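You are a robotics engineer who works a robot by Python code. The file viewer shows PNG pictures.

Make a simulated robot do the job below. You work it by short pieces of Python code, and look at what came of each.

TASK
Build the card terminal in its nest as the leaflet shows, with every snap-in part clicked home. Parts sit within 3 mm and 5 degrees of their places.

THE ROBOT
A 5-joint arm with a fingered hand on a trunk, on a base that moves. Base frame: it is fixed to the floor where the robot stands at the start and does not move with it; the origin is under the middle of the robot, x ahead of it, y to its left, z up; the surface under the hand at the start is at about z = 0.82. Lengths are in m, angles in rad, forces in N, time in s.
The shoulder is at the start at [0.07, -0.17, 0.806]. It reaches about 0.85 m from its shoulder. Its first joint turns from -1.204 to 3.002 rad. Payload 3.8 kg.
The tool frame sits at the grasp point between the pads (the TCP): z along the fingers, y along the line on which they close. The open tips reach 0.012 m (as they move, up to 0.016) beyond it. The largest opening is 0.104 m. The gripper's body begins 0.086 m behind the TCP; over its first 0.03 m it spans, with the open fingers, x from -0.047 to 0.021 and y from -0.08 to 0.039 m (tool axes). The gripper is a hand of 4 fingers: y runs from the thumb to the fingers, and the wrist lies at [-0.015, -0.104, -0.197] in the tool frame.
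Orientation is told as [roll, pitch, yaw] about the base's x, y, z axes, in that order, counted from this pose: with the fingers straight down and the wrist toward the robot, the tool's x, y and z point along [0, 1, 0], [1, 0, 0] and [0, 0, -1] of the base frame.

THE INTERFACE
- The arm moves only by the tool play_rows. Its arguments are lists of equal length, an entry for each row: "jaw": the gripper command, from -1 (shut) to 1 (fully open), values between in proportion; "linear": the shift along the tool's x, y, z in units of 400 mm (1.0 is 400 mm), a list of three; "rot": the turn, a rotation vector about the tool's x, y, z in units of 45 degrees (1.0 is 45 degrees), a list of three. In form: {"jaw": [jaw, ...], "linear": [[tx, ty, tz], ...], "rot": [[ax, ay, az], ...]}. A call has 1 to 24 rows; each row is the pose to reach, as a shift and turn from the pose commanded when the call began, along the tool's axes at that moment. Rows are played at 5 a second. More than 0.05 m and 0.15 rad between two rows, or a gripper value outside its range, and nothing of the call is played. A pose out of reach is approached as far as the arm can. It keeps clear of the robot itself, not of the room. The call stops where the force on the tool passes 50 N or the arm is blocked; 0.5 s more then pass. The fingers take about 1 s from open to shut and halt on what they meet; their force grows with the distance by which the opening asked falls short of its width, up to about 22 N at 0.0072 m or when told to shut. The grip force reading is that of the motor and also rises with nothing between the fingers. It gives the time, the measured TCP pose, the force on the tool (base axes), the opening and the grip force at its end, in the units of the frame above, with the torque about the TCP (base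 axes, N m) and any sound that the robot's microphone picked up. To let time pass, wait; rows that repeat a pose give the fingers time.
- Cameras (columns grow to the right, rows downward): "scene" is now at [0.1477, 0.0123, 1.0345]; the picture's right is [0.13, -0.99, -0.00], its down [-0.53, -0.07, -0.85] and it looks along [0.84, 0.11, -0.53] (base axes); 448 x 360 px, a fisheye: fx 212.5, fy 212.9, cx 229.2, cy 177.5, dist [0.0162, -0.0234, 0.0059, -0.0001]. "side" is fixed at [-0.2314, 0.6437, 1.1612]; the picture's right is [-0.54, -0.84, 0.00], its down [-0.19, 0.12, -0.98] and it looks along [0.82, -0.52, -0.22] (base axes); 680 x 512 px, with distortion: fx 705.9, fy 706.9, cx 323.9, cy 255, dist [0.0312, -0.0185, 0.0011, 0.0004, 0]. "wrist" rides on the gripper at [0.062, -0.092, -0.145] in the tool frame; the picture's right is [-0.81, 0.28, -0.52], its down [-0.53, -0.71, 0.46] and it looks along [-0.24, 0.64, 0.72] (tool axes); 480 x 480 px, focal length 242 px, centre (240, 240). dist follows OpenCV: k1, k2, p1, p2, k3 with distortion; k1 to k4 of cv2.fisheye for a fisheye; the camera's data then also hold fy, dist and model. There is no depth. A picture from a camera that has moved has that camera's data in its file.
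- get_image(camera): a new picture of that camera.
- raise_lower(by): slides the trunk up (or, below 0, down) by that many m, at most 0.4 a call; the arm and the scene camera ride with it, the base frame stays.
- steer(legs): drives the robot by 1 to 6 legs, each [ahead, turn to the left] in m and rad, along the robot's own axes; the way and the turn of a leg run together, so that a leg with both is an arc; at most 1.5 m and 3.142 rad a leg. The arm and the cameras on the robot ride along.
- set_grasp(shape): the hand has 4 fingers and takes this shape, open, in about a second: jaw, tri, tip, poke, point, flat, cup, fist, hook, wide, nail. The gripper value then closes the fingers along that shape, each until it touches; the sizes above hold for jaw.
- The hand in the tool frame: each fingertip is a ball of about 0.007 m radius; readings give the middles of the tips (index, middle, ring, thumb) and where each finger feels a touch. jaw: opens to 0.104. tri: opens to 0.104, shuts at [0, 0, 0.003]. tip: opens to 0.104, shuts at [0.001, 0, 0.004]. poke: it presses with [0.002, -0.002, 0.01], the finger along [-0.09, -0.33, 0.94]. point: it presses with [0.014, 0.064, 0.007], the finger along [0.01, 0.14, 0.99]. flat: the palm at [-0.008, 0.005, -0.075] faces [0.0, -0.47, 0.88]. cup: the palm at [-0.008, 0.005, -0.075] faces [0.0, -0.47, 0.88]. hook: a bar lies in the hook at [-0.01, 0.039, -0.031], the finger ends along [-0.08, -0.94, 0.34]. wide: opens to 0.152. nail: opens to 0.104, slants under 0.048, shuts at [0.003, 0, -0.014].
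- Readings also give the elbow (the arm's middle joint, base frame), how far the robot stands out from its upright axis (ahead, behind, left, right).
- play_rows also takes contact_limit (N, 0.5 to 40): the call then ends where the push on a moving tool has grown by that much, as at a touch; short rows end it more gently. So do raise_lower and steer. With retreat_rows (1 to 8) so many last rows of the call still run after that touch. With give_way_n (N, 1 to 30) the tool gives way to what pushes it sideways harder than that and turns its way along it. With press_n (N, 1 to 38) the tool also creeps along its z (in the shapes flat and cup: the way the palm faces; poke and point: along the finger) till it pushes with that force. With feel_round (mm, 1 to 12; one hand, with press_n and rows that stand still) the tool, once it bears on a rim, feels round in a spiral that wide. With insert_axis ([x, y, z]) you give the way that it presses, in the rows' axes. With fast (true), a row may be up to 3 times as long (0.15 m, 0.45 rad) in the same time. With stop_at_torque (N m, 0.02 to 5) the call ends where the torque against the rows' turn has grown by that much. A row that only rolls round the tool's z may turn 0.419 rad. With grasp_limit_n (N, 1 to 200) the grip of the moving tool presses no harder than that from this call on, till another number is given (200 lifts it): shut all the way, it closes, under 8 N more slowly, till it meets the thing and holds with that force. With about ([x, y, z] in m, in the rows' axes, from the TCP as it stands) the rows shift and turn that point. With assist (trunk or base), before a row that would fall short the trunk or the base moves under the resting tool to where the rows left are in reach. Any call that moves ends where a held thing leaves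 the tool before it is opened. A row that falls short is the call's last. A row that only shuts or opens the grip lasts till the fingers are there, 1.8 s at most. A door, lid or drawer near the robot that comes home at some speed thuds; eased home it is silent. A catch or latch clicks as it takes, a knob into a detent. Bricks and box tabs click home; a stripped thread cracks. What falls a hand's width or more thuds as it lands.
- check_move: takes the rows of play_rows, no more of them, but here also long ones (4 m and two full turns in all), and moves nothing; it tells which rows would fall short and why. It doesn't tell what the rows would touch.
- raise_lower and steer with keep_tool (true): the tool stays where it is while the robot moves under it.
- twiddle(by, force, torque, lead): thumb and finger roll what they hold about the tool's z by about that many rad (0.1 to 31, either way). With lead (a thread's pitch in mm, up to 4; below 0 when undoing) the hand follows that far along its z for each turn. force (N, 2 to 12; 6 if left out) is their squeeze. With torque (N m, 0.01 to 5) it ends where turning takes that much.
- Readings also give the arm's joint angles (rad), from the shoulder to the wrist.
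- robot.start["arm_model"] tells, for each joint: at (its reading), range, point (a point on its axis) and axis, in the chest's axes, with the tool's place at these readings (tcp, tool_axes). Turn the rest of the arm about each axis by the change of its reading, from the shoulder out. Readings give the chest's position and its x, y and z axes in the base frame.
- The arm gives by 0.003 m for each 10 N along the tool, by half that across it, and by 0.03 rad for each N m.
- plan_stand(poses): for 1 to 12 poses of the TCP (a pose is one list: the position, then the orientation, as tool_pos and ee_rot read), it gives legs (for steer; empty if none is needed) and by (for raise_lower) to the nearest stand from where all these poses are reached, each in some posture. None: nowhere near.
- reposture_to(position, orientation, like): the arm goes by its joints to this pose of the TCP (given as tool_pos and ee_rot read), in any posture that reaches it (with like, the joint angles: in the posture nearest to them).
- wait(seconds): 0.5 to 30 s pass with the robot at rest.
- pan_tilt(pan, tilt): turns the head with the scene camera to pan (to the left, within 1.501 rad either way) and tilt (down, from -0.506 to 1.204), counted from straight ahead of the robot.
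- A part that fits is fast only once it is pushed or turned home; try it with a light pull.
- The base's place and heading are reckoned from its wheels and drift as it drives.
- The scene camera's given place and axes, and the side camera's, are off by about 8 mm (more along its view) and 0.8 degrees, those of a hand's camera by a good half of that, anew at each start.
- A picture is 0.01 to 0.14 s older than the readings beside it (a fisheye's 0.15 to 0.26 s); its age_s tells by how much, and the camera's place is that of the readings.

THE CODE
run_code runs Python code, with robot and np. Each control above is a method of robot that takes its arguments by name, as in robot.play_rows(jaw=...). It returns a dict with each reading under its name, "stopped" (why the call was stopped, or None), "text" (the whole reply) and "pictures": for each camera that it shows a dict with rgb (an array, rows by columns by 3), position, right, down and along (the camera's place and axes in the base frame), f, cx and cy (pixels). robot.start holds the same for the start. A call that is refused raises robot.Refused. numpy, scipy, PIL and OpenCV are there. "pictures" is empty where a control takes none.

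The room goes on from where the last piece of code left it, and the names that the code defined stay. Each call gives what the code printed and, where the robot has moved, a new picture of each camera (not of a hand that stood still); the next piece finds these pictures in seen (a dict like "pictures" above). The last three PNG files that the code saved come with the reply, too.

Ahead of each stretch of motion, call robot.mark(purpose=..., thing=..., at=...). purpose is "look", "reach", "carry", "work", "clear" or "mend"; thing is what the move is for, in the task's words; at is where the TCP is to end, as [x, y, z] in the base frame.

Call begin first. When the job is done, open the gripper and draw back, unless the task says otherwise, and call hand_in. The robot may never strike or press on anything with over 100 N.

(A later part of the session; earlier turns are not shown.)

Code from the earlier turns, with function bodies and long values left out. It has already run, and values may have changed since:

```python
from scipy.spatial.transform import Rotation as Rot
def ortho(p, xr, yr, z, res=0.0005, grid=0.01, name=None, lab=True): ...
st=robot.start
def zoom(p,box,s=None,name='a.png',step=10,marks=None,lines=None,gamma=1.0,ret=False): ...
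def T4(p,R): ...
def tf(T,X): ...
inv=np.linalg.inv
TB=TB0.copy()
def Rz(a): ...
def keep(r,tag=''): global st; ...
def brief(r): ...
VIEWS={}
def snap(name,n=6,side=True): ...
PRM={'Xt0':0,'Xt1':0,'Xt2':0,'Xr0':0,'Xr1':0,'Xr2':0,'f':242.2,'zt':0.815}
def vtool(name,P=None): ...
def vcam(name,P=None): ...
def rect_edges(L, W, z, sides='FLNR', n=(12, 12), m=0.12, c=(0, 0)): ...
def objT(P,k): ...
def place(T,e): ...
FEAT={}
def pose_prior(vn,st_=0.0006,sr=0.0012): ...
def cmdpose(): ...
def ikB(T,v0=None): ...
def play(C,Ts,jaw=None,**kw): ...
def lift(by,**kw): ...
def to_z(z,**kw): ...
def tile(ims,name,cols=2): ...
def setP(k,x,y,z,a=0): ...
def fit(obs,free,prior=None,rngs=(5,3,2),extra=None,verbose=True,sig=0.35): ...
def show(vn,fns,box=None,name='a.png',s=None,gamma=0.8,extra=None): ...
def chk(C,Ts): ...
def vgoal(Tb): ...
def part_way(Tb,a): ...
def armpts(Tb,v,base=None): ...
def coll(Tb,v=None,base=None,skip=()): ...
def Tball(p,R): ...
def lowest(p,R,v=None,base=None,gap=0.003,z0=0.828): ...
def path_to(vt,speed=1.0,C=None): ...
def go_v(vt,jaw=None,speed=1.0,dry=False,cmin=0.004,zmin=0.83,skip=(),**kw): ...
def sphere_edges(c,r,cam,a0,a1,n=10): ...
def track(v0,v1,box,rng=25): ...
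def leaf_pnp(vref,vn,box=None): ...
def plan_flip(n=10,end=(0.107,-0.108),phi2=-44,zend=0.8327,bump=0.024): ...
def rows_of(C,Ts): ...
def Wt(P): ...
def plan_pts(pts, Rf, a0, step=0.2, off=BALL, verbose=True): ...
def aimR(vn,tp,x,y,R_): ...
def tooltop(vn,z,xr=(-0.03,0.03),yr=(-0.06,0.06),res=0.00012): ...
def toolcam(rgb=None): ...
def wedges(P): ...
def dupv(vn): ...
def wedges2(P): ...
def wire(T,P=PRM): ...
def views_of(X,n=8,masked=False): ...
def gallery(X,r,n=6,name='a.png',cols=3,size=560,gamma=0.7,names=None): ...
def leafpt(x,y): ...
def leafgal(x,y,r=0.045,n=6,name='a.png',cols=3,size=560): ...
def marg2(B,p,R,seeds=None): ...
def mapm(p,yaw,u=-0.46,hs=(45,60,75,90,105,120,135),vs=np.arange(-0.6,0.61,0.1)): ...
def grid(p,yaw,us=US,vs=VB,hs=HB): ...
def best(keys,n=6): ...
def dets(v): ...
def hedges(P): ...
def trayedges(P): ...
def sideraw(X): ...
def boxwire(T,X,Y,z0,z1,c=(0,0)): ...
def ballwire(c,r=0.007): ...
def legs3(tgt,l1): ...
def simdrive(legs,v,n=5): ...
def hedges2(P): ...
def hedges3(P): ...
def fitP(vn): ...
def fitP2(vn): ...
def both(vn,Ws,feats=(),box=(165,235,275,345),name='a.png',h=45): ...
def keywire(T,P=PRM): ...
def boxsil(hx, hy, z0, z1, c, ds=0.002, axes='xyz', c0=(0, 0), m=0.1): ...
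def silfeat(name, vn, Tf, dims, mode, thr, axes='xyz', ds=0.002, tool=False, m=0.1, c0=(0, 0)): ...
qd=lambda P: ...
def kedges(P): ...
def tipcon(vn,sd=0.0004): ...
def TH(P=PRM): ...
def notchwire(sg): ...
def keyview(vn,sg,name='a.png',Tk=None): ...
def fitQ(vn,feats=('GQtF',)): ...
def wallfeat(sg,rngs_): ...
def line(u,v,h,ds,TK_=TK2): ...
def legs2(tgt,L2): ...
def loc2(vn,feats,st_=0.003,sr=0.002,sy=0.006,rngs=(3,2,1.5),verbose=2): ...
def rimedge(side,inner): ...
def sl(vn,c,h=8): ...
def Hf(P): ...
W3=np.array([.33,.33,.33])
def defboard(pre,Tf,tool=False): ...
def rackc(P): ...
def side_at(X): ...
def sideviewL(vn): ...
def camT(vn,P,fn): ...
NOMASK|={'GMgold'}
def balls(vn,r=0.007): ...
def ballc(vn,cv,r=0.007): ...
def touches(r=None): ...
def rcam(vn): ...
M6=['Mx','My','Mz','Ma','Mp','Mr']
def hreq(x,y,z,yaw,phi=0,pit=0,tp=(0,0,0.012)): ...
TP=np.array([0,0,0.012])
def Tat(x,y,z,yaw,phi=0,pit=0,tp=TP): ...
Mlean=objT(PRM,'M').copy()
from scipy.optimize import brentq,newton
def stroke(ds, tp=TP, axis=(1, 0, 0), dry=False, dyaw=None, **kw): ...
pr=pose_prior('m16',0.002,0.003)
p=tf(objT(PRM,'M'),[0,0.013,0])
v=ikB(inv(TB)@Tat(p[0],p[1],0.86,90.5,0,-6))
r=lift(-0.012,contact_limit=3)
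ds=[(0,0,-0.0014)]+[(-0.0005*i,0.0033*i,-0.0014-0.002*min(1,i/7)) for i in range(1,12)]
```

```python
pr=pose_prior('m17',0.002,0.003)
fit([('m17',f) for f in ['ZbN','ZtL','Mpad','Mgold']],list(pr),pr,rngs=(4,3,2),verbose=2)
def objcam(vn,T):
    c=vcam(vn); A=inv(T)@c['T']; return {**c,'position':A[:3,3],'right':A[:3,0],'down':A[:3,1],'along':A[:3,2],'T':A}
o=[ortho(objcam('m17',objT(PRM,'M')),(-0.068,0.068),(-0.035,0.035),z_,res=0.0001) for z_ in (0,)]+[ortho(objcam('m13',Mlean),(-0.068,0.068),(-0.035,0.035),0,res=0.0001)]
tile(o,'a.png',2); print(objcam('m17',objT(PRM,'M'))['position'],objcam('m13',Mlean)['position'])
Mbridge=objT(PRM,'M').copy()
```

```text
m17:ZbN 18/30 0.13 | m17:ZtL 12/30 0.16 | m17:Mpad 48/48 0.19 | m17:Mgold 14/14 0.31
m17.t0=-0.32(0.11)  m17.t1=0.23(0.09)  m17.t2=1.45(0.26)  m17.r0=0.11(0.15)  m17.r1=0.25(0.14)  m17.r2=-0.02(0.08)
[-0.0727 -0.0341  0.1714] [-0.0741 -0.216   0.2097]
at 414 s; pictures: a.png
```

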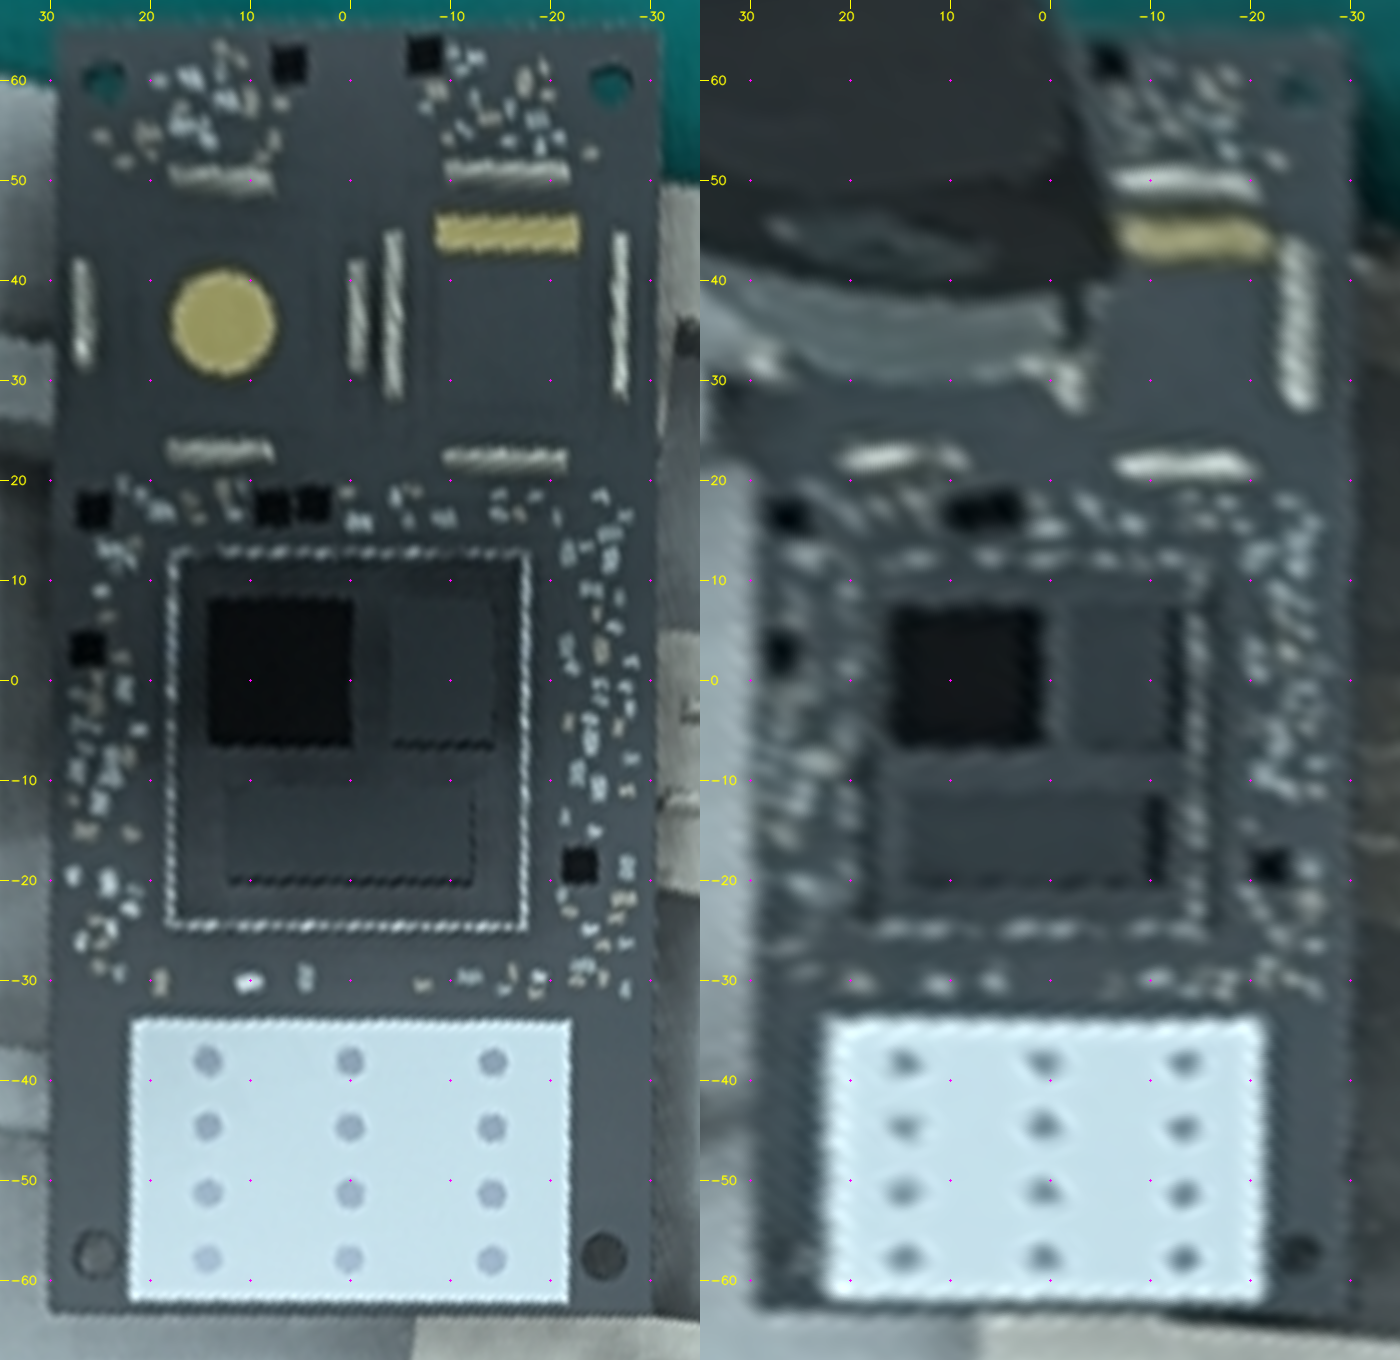

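```python
PRM['MhR']=0.0022
for nm,sx,sy in [('hNL',-1,1),('hNR',-1,-1),('hFL',1,1),('hFR',1,-1)]:
    for pre in ['M','GM']: FEAT[pre+nm]=(FEAT[pre+nm][0],'any',2)+FEAT[pre+nm][3:]
PRM['Mx']+=0.0008; PRM['Mw0']=-0.0488; PRM['Mgx']=0.035
NOMASK|={'MhNL','MhNR','MhFL','MhFR'}
obs=[('m17',f) for f in ['Mpad','Mgold','MhNL','MhNR','MhFL','MhFR','MtF','MtL']]+[('m17r','Mpad')]
fit(obs,M6+['Mw0','Mwy','MwL','MwW','Mgx','Mgy','MgR','MhR','ML','MW'],{'Mr':(PRM['Mr'],0.005),'Mp':(PRM['Mp'],0.003)},rngs=(1.5,1.5,1.2),verbose=2)
show('m17',['Mpad','Mgold','MhNL','MhNR','MhFL','MhFR','MtF','MtL','MtR','MbN'],(85,280,295,460),'a.png',8);
```

```text
m17:Mpad 48/48 0.07 | m17:Mgold 14/14 0.06 | m17:MhNL 8/10 0.51 | m17:MhNR 9/10 0.40 | m17:MhFL 6/10 0.57 | m17:MhFR 5/10 0.49 | m17:MtF 11/12 0.19 | m17:MtL 1/24 0.00 | m17r:Mpad 48/48 0.15
Mx=164.08(0.14)  My=333.57(0.13)  Mz=835.14(0.15)  Ma=0.80(0.11)  Mp=0.53(0.14)  Mr=-5.62(0.20)  Mw0=-48.74(0.15)  Mwy=0.44(0.16)  MwL=28.22(0.14)  MwW=43.89(0.14)  Mgx=34.83(0.25)  Mgy=13.55(0.24)  MgR=5.07(0.12)  MhR=2.48(0.10)  ML=130.05(0.59)  MW=61.29(1.07)
at 414 s; pictures: a.png
```

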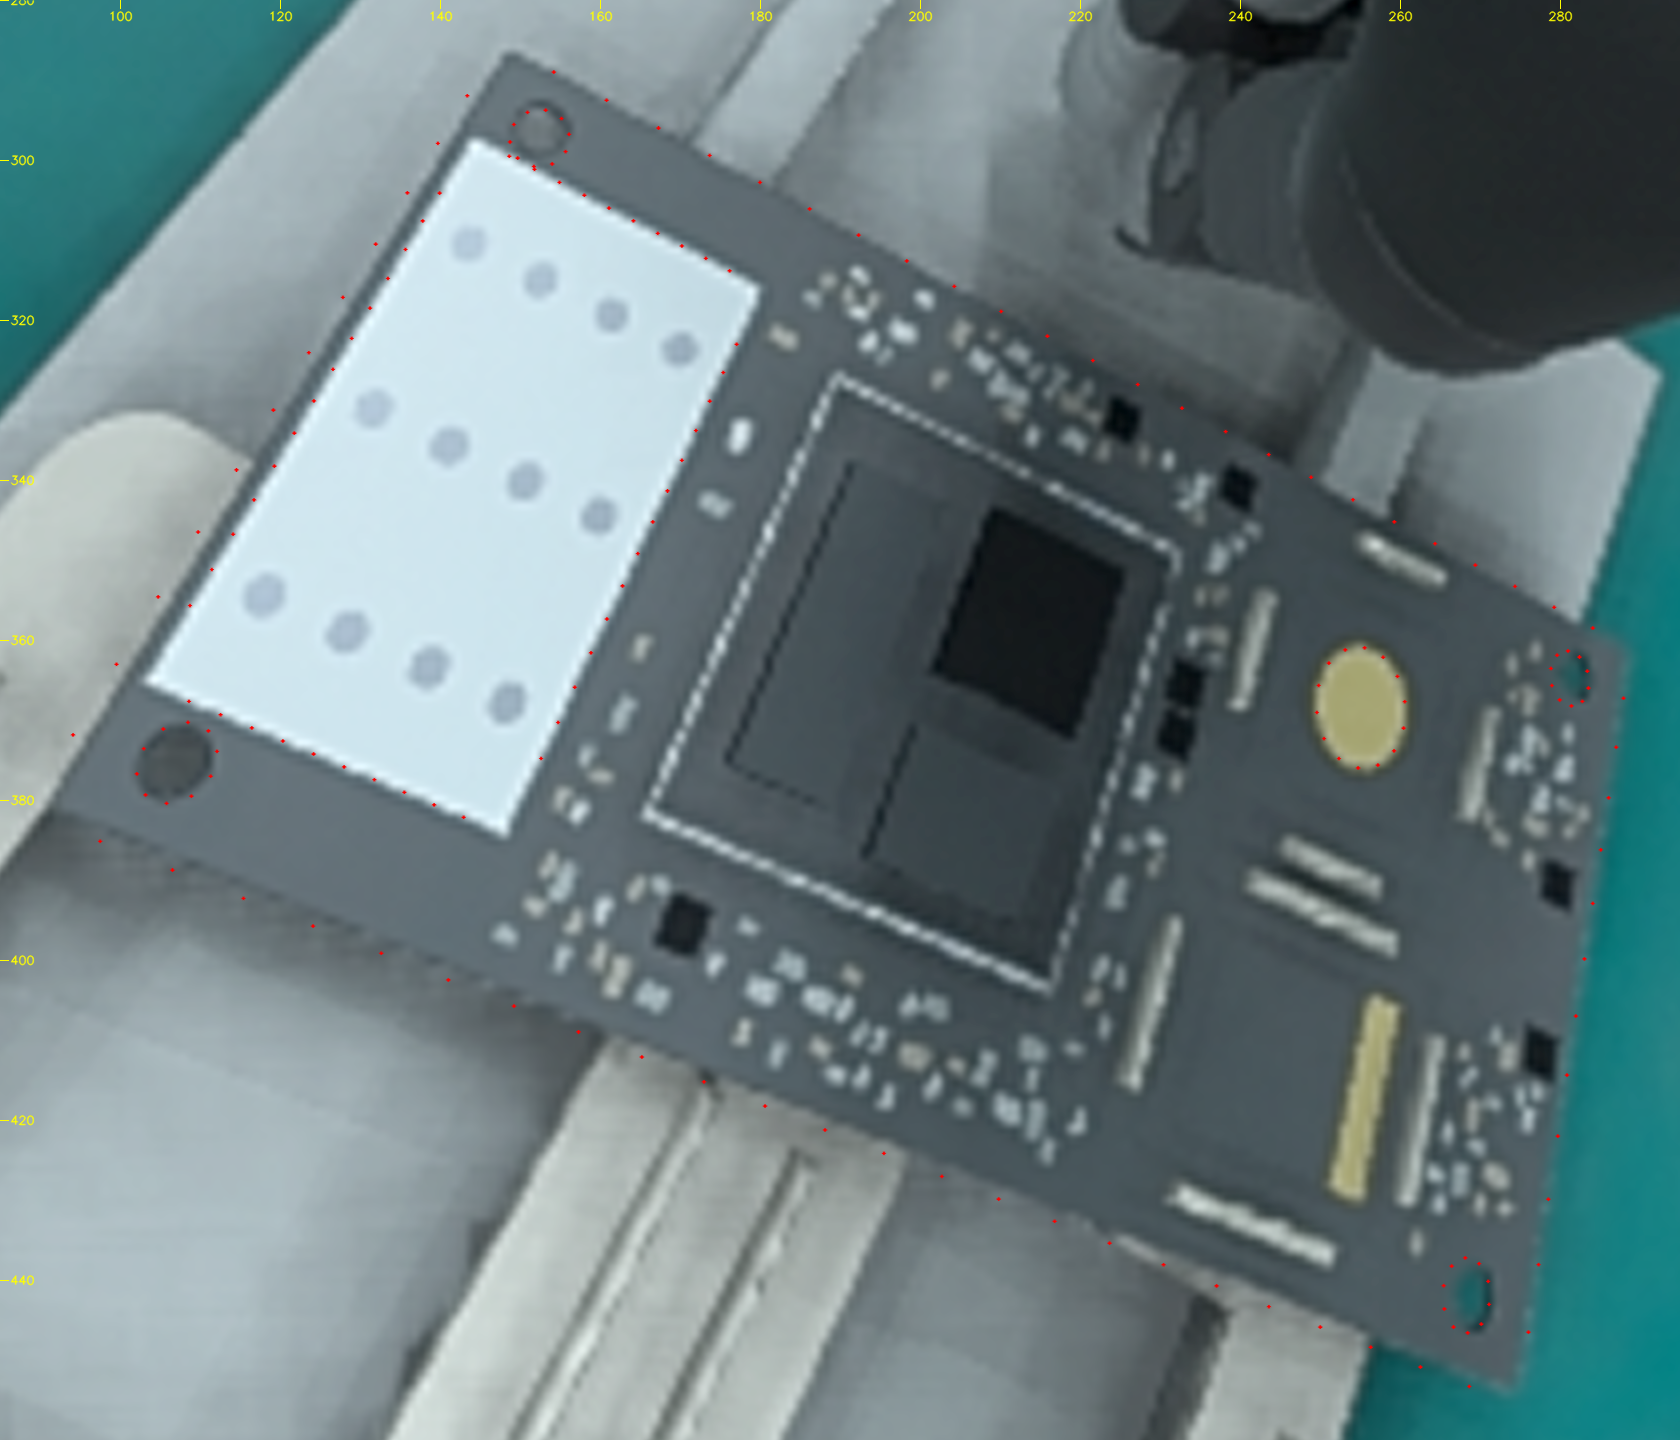

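```python
PRM.update({'ML':0.1284,'MW':0.060,'Mw0':-0.0489,'Mwy':0.0002,'MwL':0.0282,'MwW':0.0439,'Mgx':0.0347,'Mgy':0.0132,'MgR':0.0051,'MhR':0.0025})
lift(0.008)
p=tf(objT(PRM,'M'),[0,0.012,0]); v=ikB(inv(TB)@Tat(p[0],p[1],0.86,90.5,0,-6))
go_v(v,speed=0.6,cmin=-0.01,zmin=0.851)
r=to_z(0.844,contact_limit=5)
r=lift(-0.0015); print(r['text'].split('\n')[3:5])
snap('m18',n=3); sideviewL('m18')
zoom(VIEWS['m18r'],(100,200,310,350),8,'a.png',10,gamma=0.8);
```

```text
t 417.0 stop None | tcp [157.1 384.  856.7] rpy [ 0.06  7.28 90.42] | F [-0.6, 0.3, 1.1] M [-0.02, 0.01, 0.0] | w 0.0 gf 10.2 | base [-487.1  274.4] 46.3 chest 1.1074
rows 3 z min 0.8588 max 0.8596 end 0.8588 (0.0097, 'rack', 0) every row is in reach
t 419.9 stop None | tcp [163.2 345.8 859.3] rpy [-0.23 -6.02 90.71] | F [0.6, 0.2, -0.1] M [-0.01, 0.03, 0.02] | w 0.0 gf 10.5 | base [-487.2  274.3] 46.32 chest 1.1073
   >> joints allow a turn about the tool's z of: [0.0, 0.0]
t 421.5 stop the force on the tool changed by as much as was asked; the commanded pose is now the measured one | tcp [165.2 344.3 851.9] rpy [-0.11 -5.9  90.71] | F [0.6, -0.2, 0.7] M [0.03, 0.01, -0.03] | w 0.0 gf 9.7 | base [-487.1  274.1] 46.34 chest 1.1037
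   >> stopped: the force on the tool changed by as much as was asked; the commanded pose is now the measured one
t 422.3 stop None | tcp [164.7 344.1 851.9] rpy [-0.23 -5.9  90.48] | F [-0.7, -0.7, 1.5] M [-0.01, 0.04, -0.02] | w 0.0 gf 10.4 | base [-487.  274.] 46.34 chest 1.102
['ft_force: [-0.7, -0.7, 1.5]', 'moment: [-0.01, 0.04, -0.02]']
at 425 s; pictures: scene, wrist, side, a.png
```

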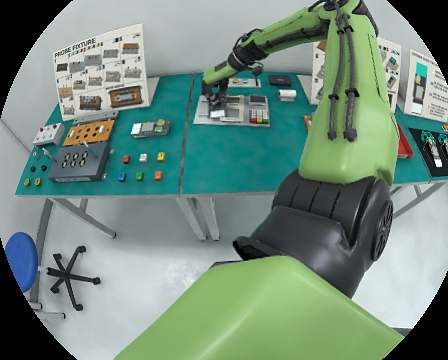

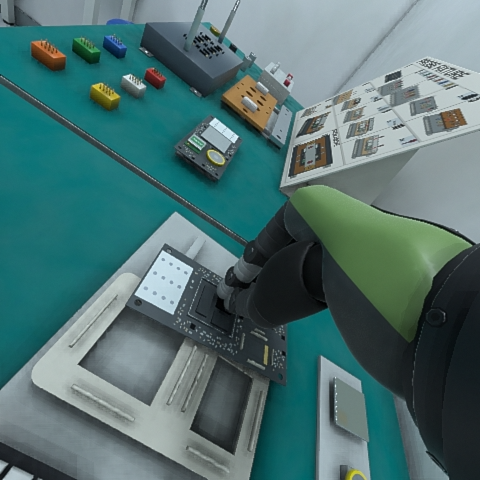

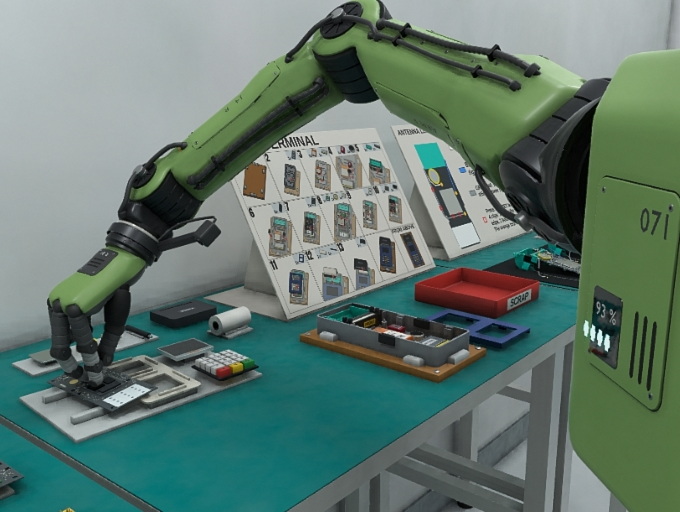

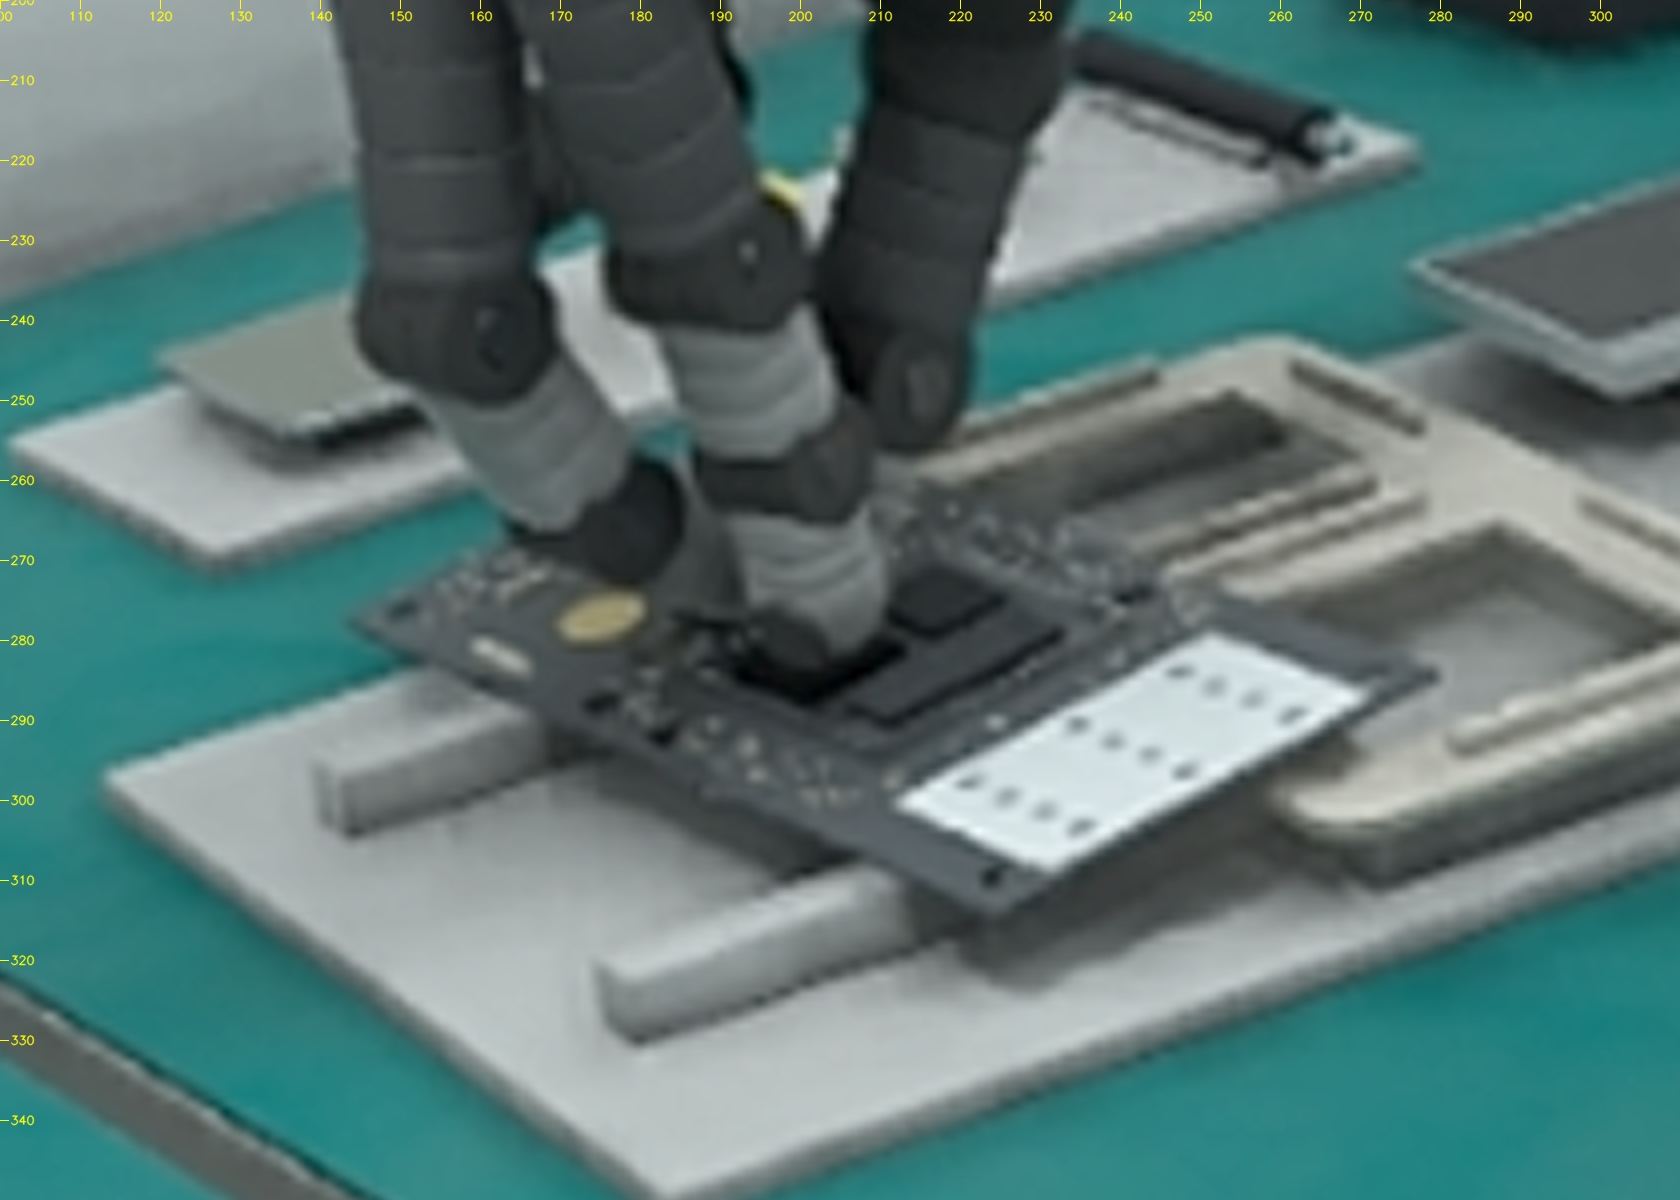

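```python
pr=pose_prior('m18',0.002,0.003)
fit([('m18',f) for f in ['ZbN','ZtL','Mpad','MtR']],list(pr),pr,rngs=(4,3,2),verbose=2)
print('tip in board',tf(inv(objT(PRM,'M'))@vtool('m18'),TP)*1000); print(st['text'])
```

```text
m18:ZbN 20/30 0.25 | m18:ZtL 15/30 0.37 | m18:Mpad 48/48 0.22 | m18:MtR 21/24 0.72
m18.t0=-1.12(0.09)  m18.t1=-1.55(0.22)  m18.t2=0.73(0.44)  m18.r0=0.20(0.14)  m18.r1=-0.23(0.15)  m18.r2=0.10(0.09)
tip in board [-0.3145  9.6968  6.5414]
time: 422.3
tool_pos: [0.5223, 0.4732, 0.8519]
ee_rot: [-0.004, -0.103, 1.916]
ft_force: [-0.7, -0.7, 1.5]
moment: [-0.01, 0.04, -0.02]
gripper_width: 0.0
grip_force: 10.4
shape: tri
fingertips: [[0.0084, 0.0001, 0.0033], [-0.0085, 0.0024, 0.0038], [-0.0254, -0.0053, -0.0616], [-0.0005, -0.005, 0.0031]]
joint angles: [-0.705, 2.042, 0.0, 1.485, 0.0, 0.644, 1.491]
elbow: [0.4393, 0.1734, 1.1989]
trunk travel left (down, up): [-0.553, 0.387]
robot x, y, heading: [-0.0715, 0.191, 1.147]
stands out: [0.549, 0.272, 0.309, 0.581]
chest position: [-0.0708, 0.1906, 1.102]
chest axes: [[0.413, 0.9107, 0.0003], [-0.9107, 0.413, 0.0], [-0.0001, -0.0003, 1.0]]
head pan, tilt: [-0.852, 1.051]
at 425 s; pictures: none, as the robot has not moved
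```

```python
r=lift(-0.002)
r=keep(robot.wait(seconds=0.5),'wait'); brief(r); print(r['fingertips'])
```

```text
t 428.1 stop None | tcp [164.9 344.3 851.6] rpy [-0.23 -5.96 90.59] | F [-0.3, -1.4, 7.3] M [-0.09, 0.01, 0.01] | w 0.0 gf 9.7 | base [-487.  274.] 46.33 chest 1.099
   >> touch: [-, -, -, [0.0012, -0.0042, 0.0075]]
t 428.9 stop None | tcp [164.9 344.3 851.6] rpy [-0.23 -5.79 90.53] | F [-0.1, -1.2, 7.3] M [-0.06, 0.0, 0.04] | w 0.0 gf 10.5 | base [-487.   274.1] 46.32 chest 1.0991
   >> mean force: [-0.15, -0.85, 7.66]
   >> touch: [-, -, -, [0.001, -0.0046, 0.007]]
[[0.0084, 0.0001, 0.0033], [-0.0083, 0.0028, 0.0039], [-0.0251, -0.0065, -0.0607], [-0.0005, -0.005, 0.0031]]
at 429 s; pictures: scene, wrist, side
```

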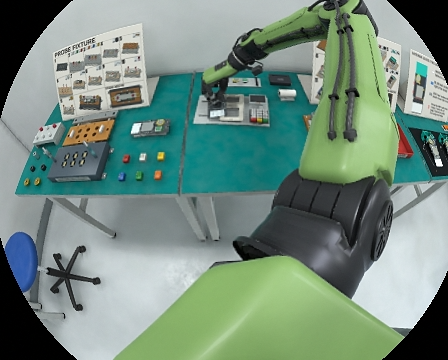

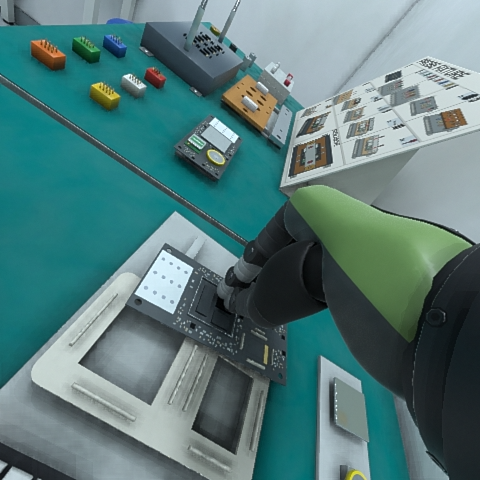

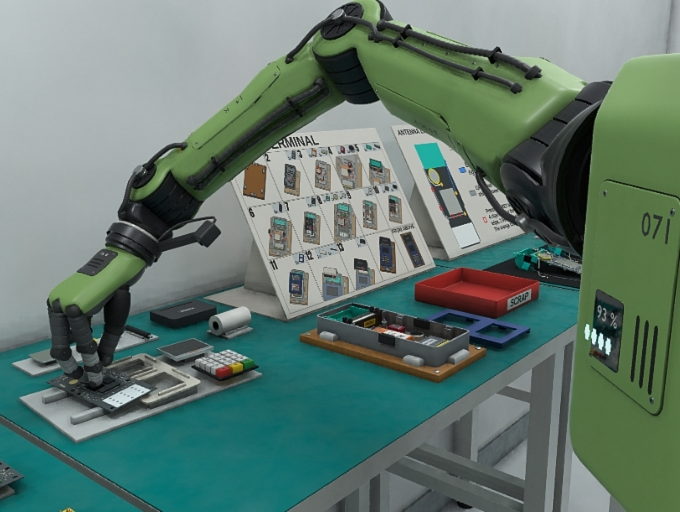

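```python
ds=[(0,0,0.0008)]+[(-0.0005*i,0.0034*i,0.0008-0.0026*min(1,i/7)) for i in range(1,12)]
stroke(ds,tp=np.array([0,-0.007,0.0155]),contact_limit=12)
snap('m19',n=3); sideviewL('m19')
zoom(VIEWS['m19r'],(100,200,310,350),8,'a.png',10,gamma=0.8);
```

```text
roll deg [-0.3  1.3  2.8  4.3  5.7  7.1  8.4  9.6 10.7 11.8 12.8 13.8] every row is in reach
t 435.7 stop None | tcp [158.1 386.1 845.3] rpy [-0.06  8.14 90.31] | F [0.7, 0.2, 0.5] M [0.01, 0.03, 0.01] | w 0.0 gf 9.9 | base [-487.   274.3] 46.31 chest 1.1002
   >> joints allow a turn about the tool's z of: [0.0, 0.0]
at 439 s; pictures: scene, wrist, side, a.png
```

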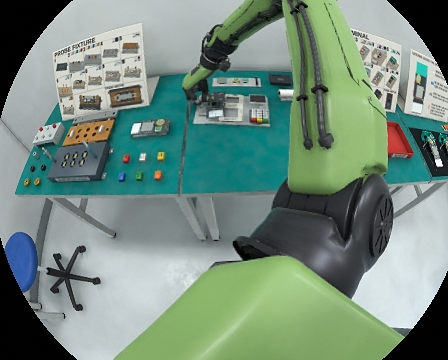

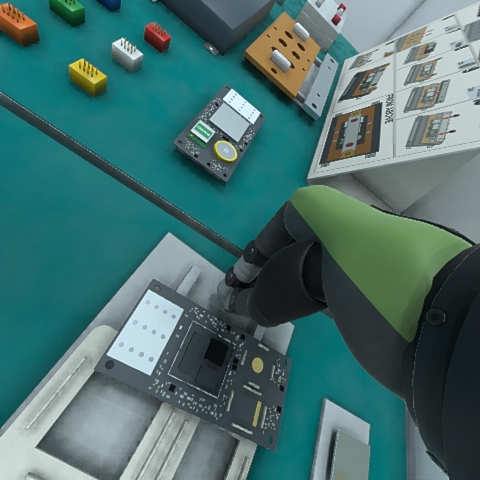

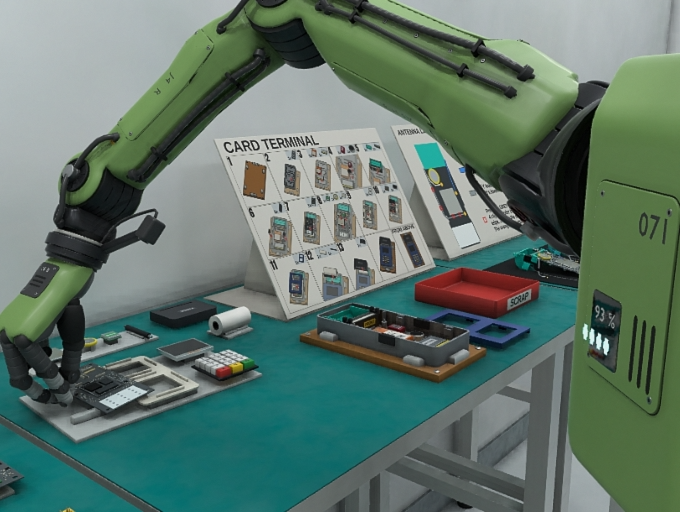

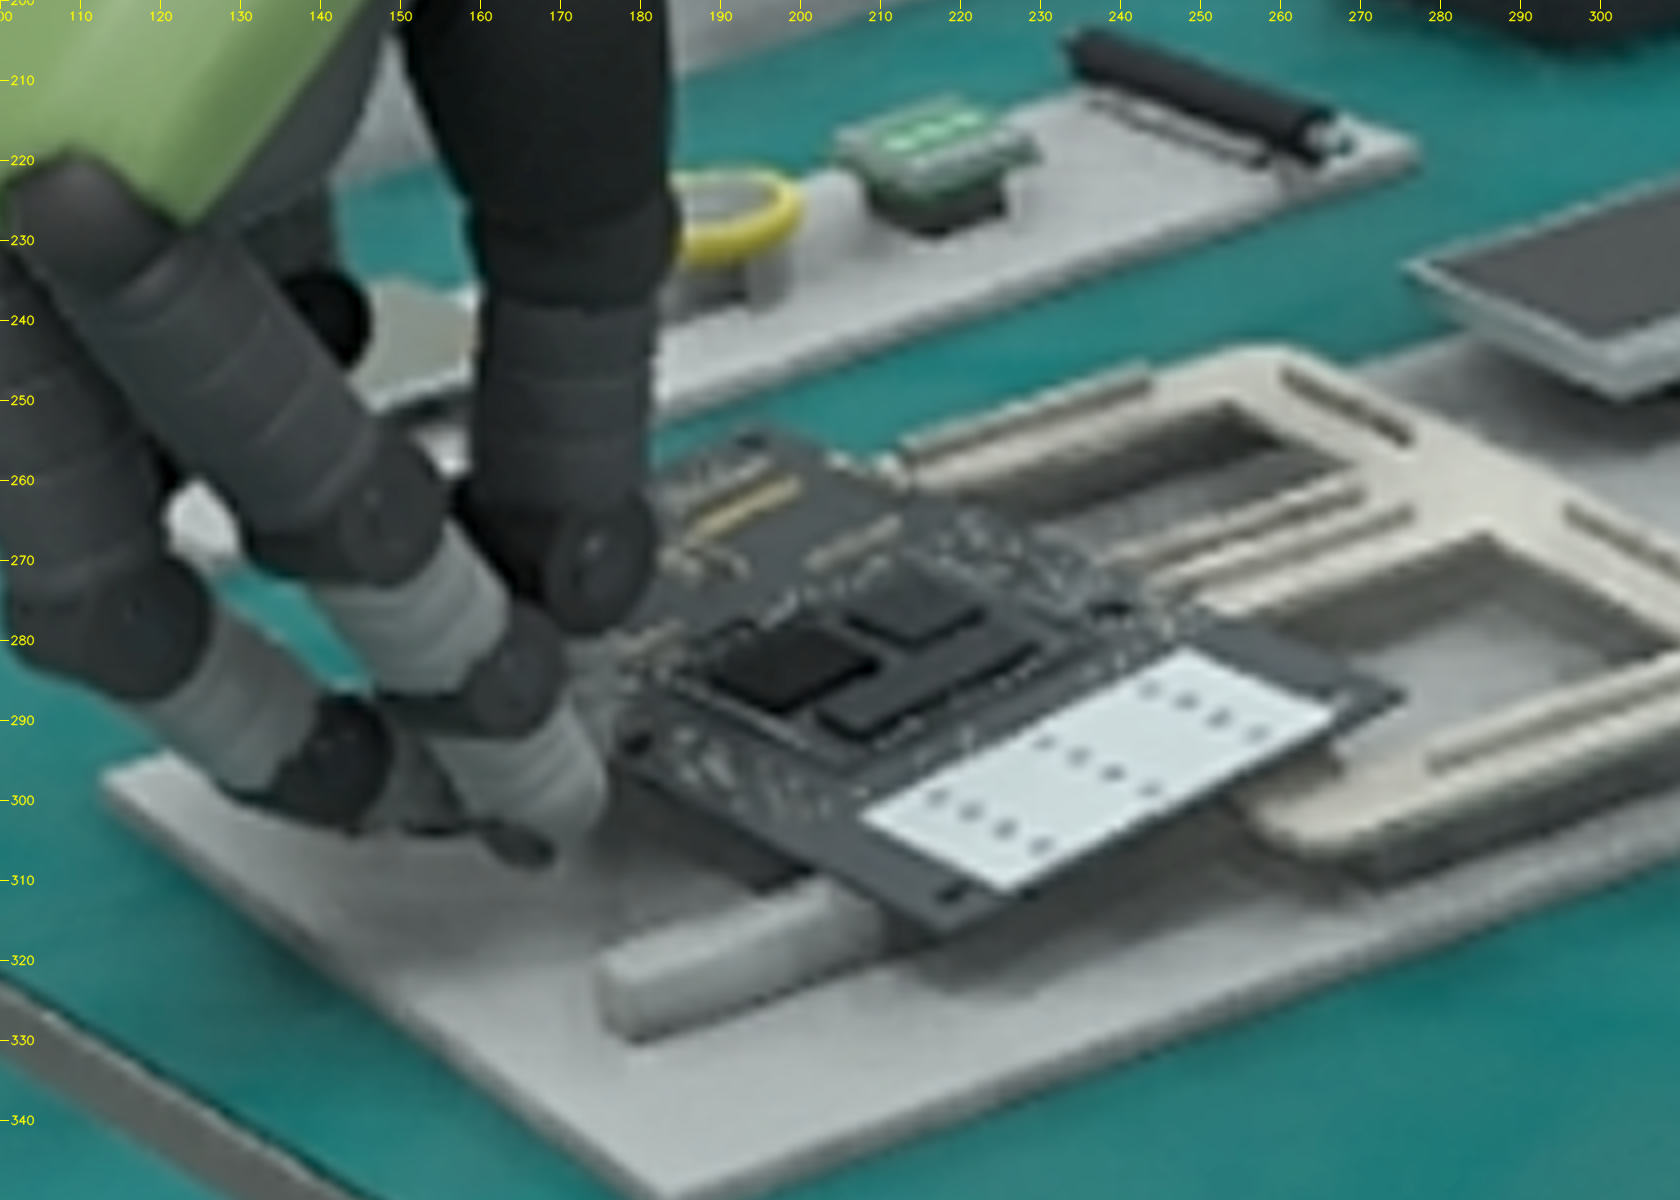

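```python
setP('F',0.149,0.2857,0.8338,-5.5)
PRM.update({'FL':0.130,'FW':0.072,'Fn0':-0.0497,'Fn1':-0.0067,'Ff0':0.0202,'Ff1':0.0512,'Fw':0.0433,'FT':0.002})
PRM['Fz']=0.8338
def defmid(pre,Tf,tool=False):
    ex=('tool',) if tool else ()
    for s in 'FLNR':
        FEAT[pre+'t'+s]=((lambda P,s=s: place(Tf(P),rect_edges(P['FL'],P['FW'],0,s,n=(22,12),m=0.1 if s in 'LR' else 0.15))),W3,10)+ex
        FEAT[pre+'n'+s]=((lambda P,s=s: place(Tf(P),rect_edges(P['Fn1']-P['Fn0'],P['Fw'],0,s,n=(10,10),c=((P['Fn1']+P['Fn0'])/2,0)))),-W3,10)+ex
        FEAT[pre+'f'+s]=((lambda P,s=s: place(Tf(P),rect_edges(P['Ff1']-P['Ff0'],P['Fw'],0,s,n=(8,10),c=((P['Ff1']+P['Ff0'])/2,0)))),-W3,10)+ex
defmid('F',lambda P: objT(P,'F'))
FW_=['F'+a+s for a in 'nf' for s in 'FLNR']
obs=[(v_,f) for v_ in ['m3','m9','m1'] for f in FW_+['FtL','FtF']]+[('m2r',f) for f in ['FnF','FnR','FfF','FfR','FtR','FtF']]+[('m2',f) for f in FW_+['FtL','FtF','FtN']]
fit(obs,['Fx','Fy','Fz','Fa','FL','FW','Fn0','Fn1','Ff0','Ff1','Fw'],rngs=(3,2,1.5),verbose=True)
show('m9',FW_+['FtL','FtF','FtN','FtR'],(0,290,300,480),'a.png',5.5); show('m2r',FW_+['FtL','FtF','FtN','FtR'],(185,230,345,320),'b.png',10);
```

```text
m3:FnF 10/10 0.15 | m3:FnL 10/10 0.30 | m3:FnN 10/10 0.18 | m3:FnR 10/10 0.13 | m3:FfF 9/10 0.09 | m3:FfL 8/8 0.17 | m3:FfN 10/10 0.15 | m3:FfR 0/8 0.00 | m3:FtL 22/22 0.11 | m3:FtF 8/12 0.24 | m9:FnF 10/10 0.22 | m9:FnL 10/10 0.24 | m9:FnN 10/10 0.09 | m9:FnR 10/10 1.27 | m9:FfF 5/10 0.70 | m9:FfL 8/8 0.51 | m9:FfN 8/10 0.36 | m9:FfR 0/8 0.00 | m9:FtL 22/22 0.19 | m9:FtF 5/12 0.26 | m1:FnF 10/10 0.14 | m1:FnL 10/10 0.13 | m1:FnN 10/10 0.08 | m1:FnR 10/10 0.24 | m1:FfF 0/10 0.00 | m1:FfL 0/8 0.00 | m1:FfN 2/10 0.26 | m1:FfR 3/8 0.24 | m1:FtL 13/22 0.34 | m1:FtF 0/12 0.00 | m2r:FnF 10/10 0.16 | m2r:FnR 10/10 0.39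 | m2r:FfF 10/10 0.11 | m2r:FfR 8/8 0.50 | m2r:FtR 22/22 0.22 | m2r:FtF 5/12 0.13 | m2:FnF 10/10 0.13 | m2:FnL 10/10 0.20 | m2:FnN 10/10 0.09 | m2:FnR 10/10 0.17 | m2:FfF 10/10 0.23 | m2:FfL 8/8 0.16 | m2:FfN 10/10 0.17 | m2:FfR 8/8 0.24 | m2:FtL 22/22 0.11 | m2:FtF 12/12 0.19 | m2:FtN 12/12 0.03
Fx=149.62(0.11)  Fy=285.37(0.04)  Fz=831.84(0.10)  Fa=-5.66(0.06)  FL=131.49(0.23)  FW=72.86(0.14)  Fn0=-50.50(0.13)  Fn1=-6.43(0.13)  Ff0=20.07(0.15)  Ff1=51.94(0.17)  Fw=43.82(0.09)
at 439 s; pictures: a.png, b.png
```

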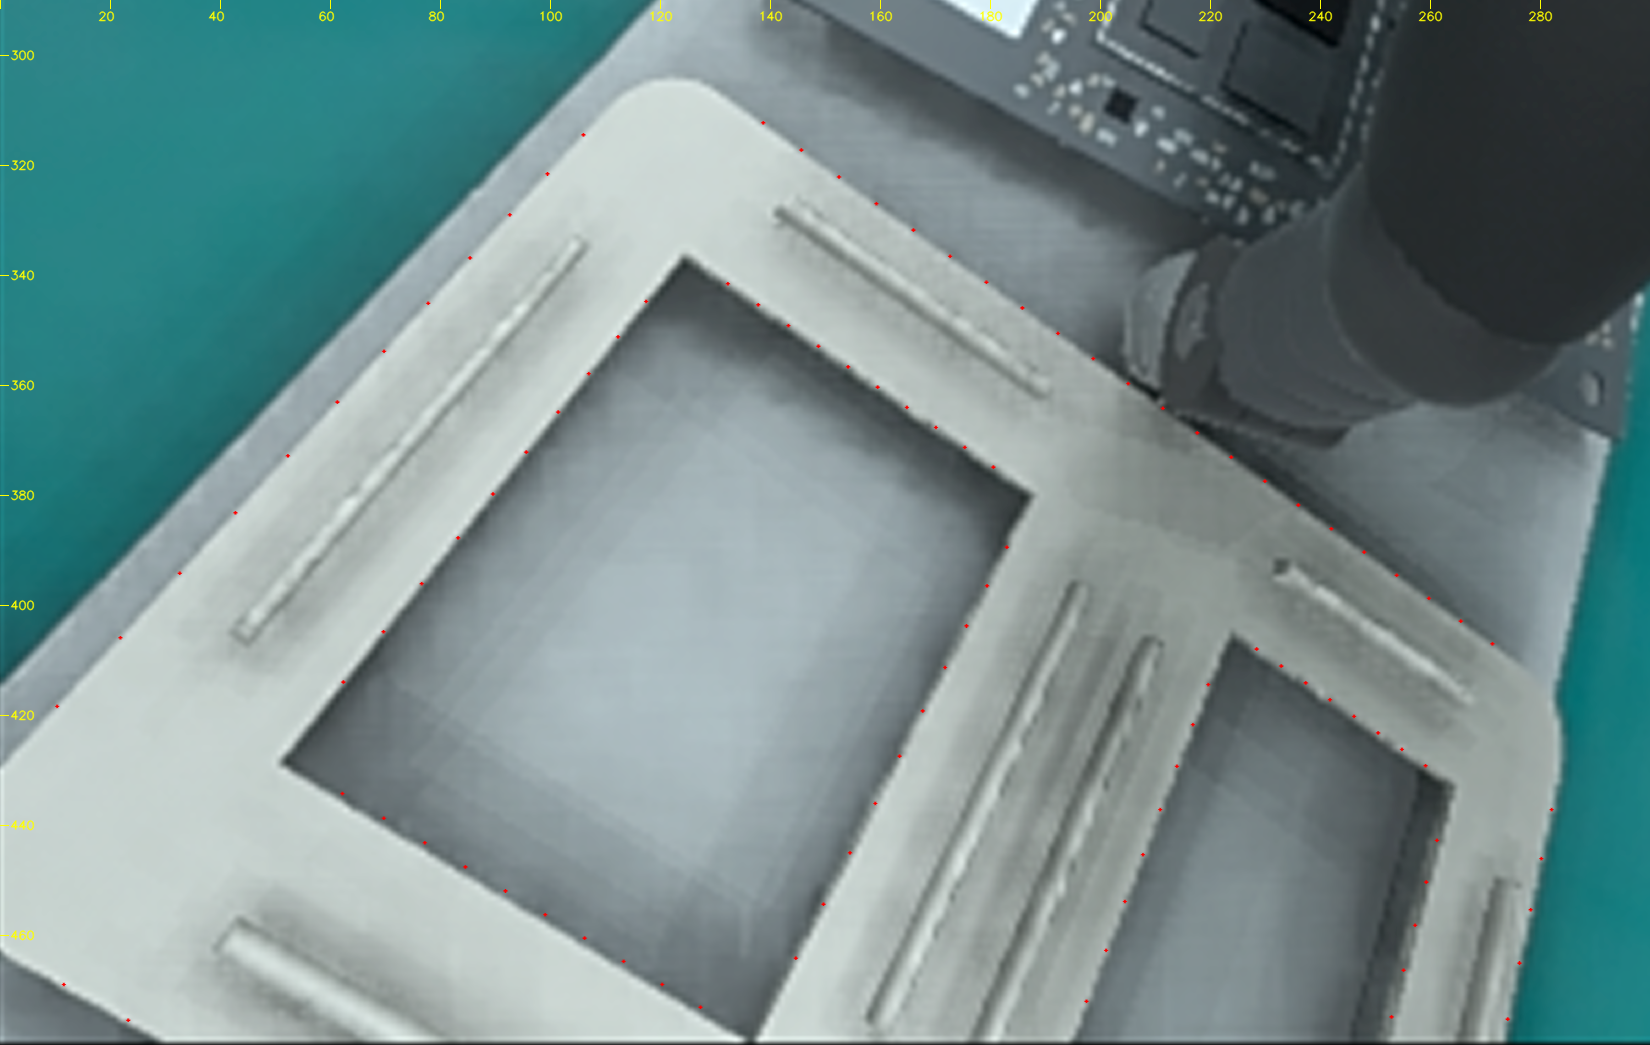

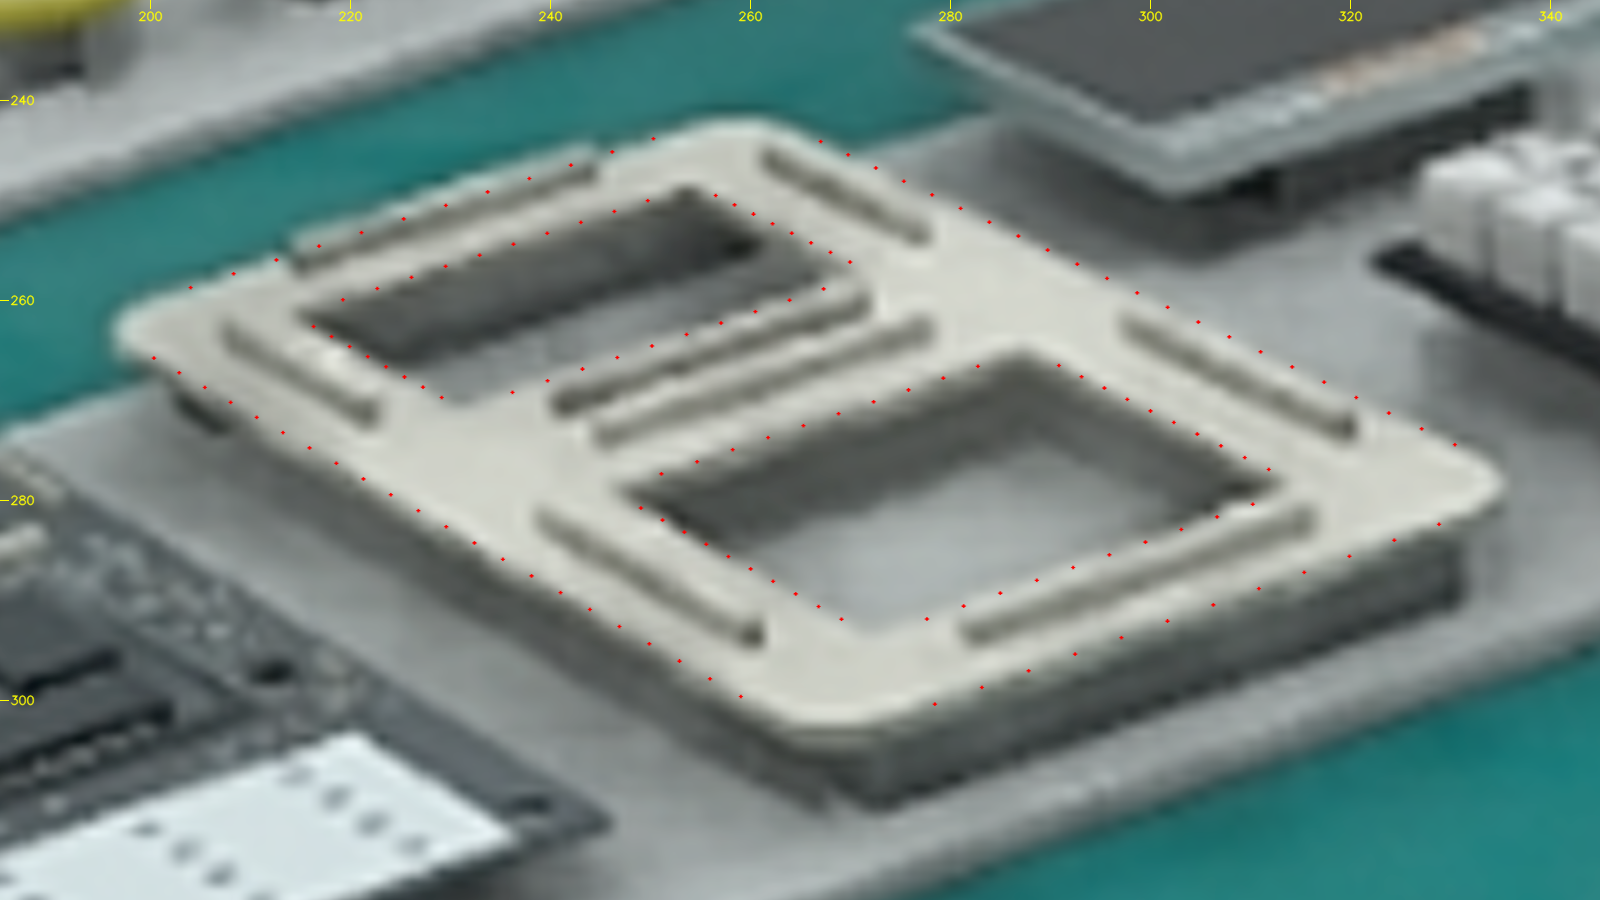

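```python
PRM.update({'FL':0.1318,'FW':0.073,'Fw':0.044})
pr=pose_prior('m19',0.002,0.003)
fit([('m19',f) for f in ['ZbN','ZtL']],list(pr),pr,rngs=(4,3,2),verbose=2)
PRM['Fy']+=0.0025; PRM['My']+=0.004; PRM['Mx']-=0.001
pr=pose_prior('m19',0.001,0.002)
fit([('m19',f) for f in ['ZbN','ZtL','Mpad','Mgold','FnF','FnN','FfN','FtN']]+[('m19r',f) for f in ['Mpad','FnF','FnR','FfF','FfR','FtR']],M6+['Fx','Fy','Fa']+list(pr),pr,rngs=(4,3,2,1.5),verbose=2)
print((tf(objT(PRM,'M'),np.array([[-.064,.03,0],[.064,.03,0],[.064,-.03,0],[0,-.03,0],[-.064,-.03,0]]))*1000).round(1))
print((tf(objT(PRM,'F'),np.array([[-.06,.0365,0],[.012,.0365,0],[.06,.0365,0],[0.012,0.017,0],[0.020,0.022,0],[-0.009,0.030,0],[0.023,0.028,0]]))*1000).round(1))
ortho(vcam('m19'),(0.07,0.245),(0.25,0.41),0.8320,res=0.0002,name='a.png');
```

```text
m19:ZbN 18/30 0.06 | m19:ZtL 12/30 0.03
m19.t0=-0.54(0.16)  m19.t1=-0.05(0.91)  m19.t2=-0.02(1.79)  m19.r0=-0.00(0.17)  m19.r1=0.00(0.17)  m19.r2=-0.03(0.10)
m19:ZbN 18/30 0.07 | m19:ZtL 12/30 0.04 | m19:Mpad 48/48 0.12 | m19:Mgold 14/14 0.08 | m19:FnF 10/10 0.16 | m19:FnN 9/10 0.17 | m19:FfN 7/10 0.22 | m19:FtN 11/12 0.02 | m19r:Mpad 48/48 0.14 | m19r:FnF 10/10 0.26 | m19r:FnR 10/10 0.22 | m19r:FfF 9/10 0.32 | m19r:FfR 8/8 0.46 | m19r:FtR 22/22 0.31
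Mx=163.73(0.12)  My=337.73(0.19)  Mz=835.00(0.21)  Ma=-1.01(0.14)  Mp=0.47(0.23)  Mr=-5.50(0.33)  Fx=148.61(0.12)  Fy=288.76(0.16)  Fa=-6.54(0.19)  m19.t0=-0.55(0.13)  m19.t1=-0.16(0.19)  m19.t2=0.06(0.25)  m19.r0=0.06(0.10)  m19.r1=0.02(0.11)  m19.r2=-0.03(0.08)
[[100.2 368.7 832.6]
 [228.2 366.5 831.6]
 [227.2 306.7 837.3]
 [163.2 307.9 837.9]
 [ 99.2 309.  838.4]]
[[ 93.2 331.9 831.8]
 [164.7 323.7 831.8]
 [212.4 318.2 831.8]
 [162.5 304.3 831.8]
 [171.  308.3 831.8]
 [143.1 319.6 831.8]
 [174.7 314.  831.8]]
at 439 s; pictures: a.png
```

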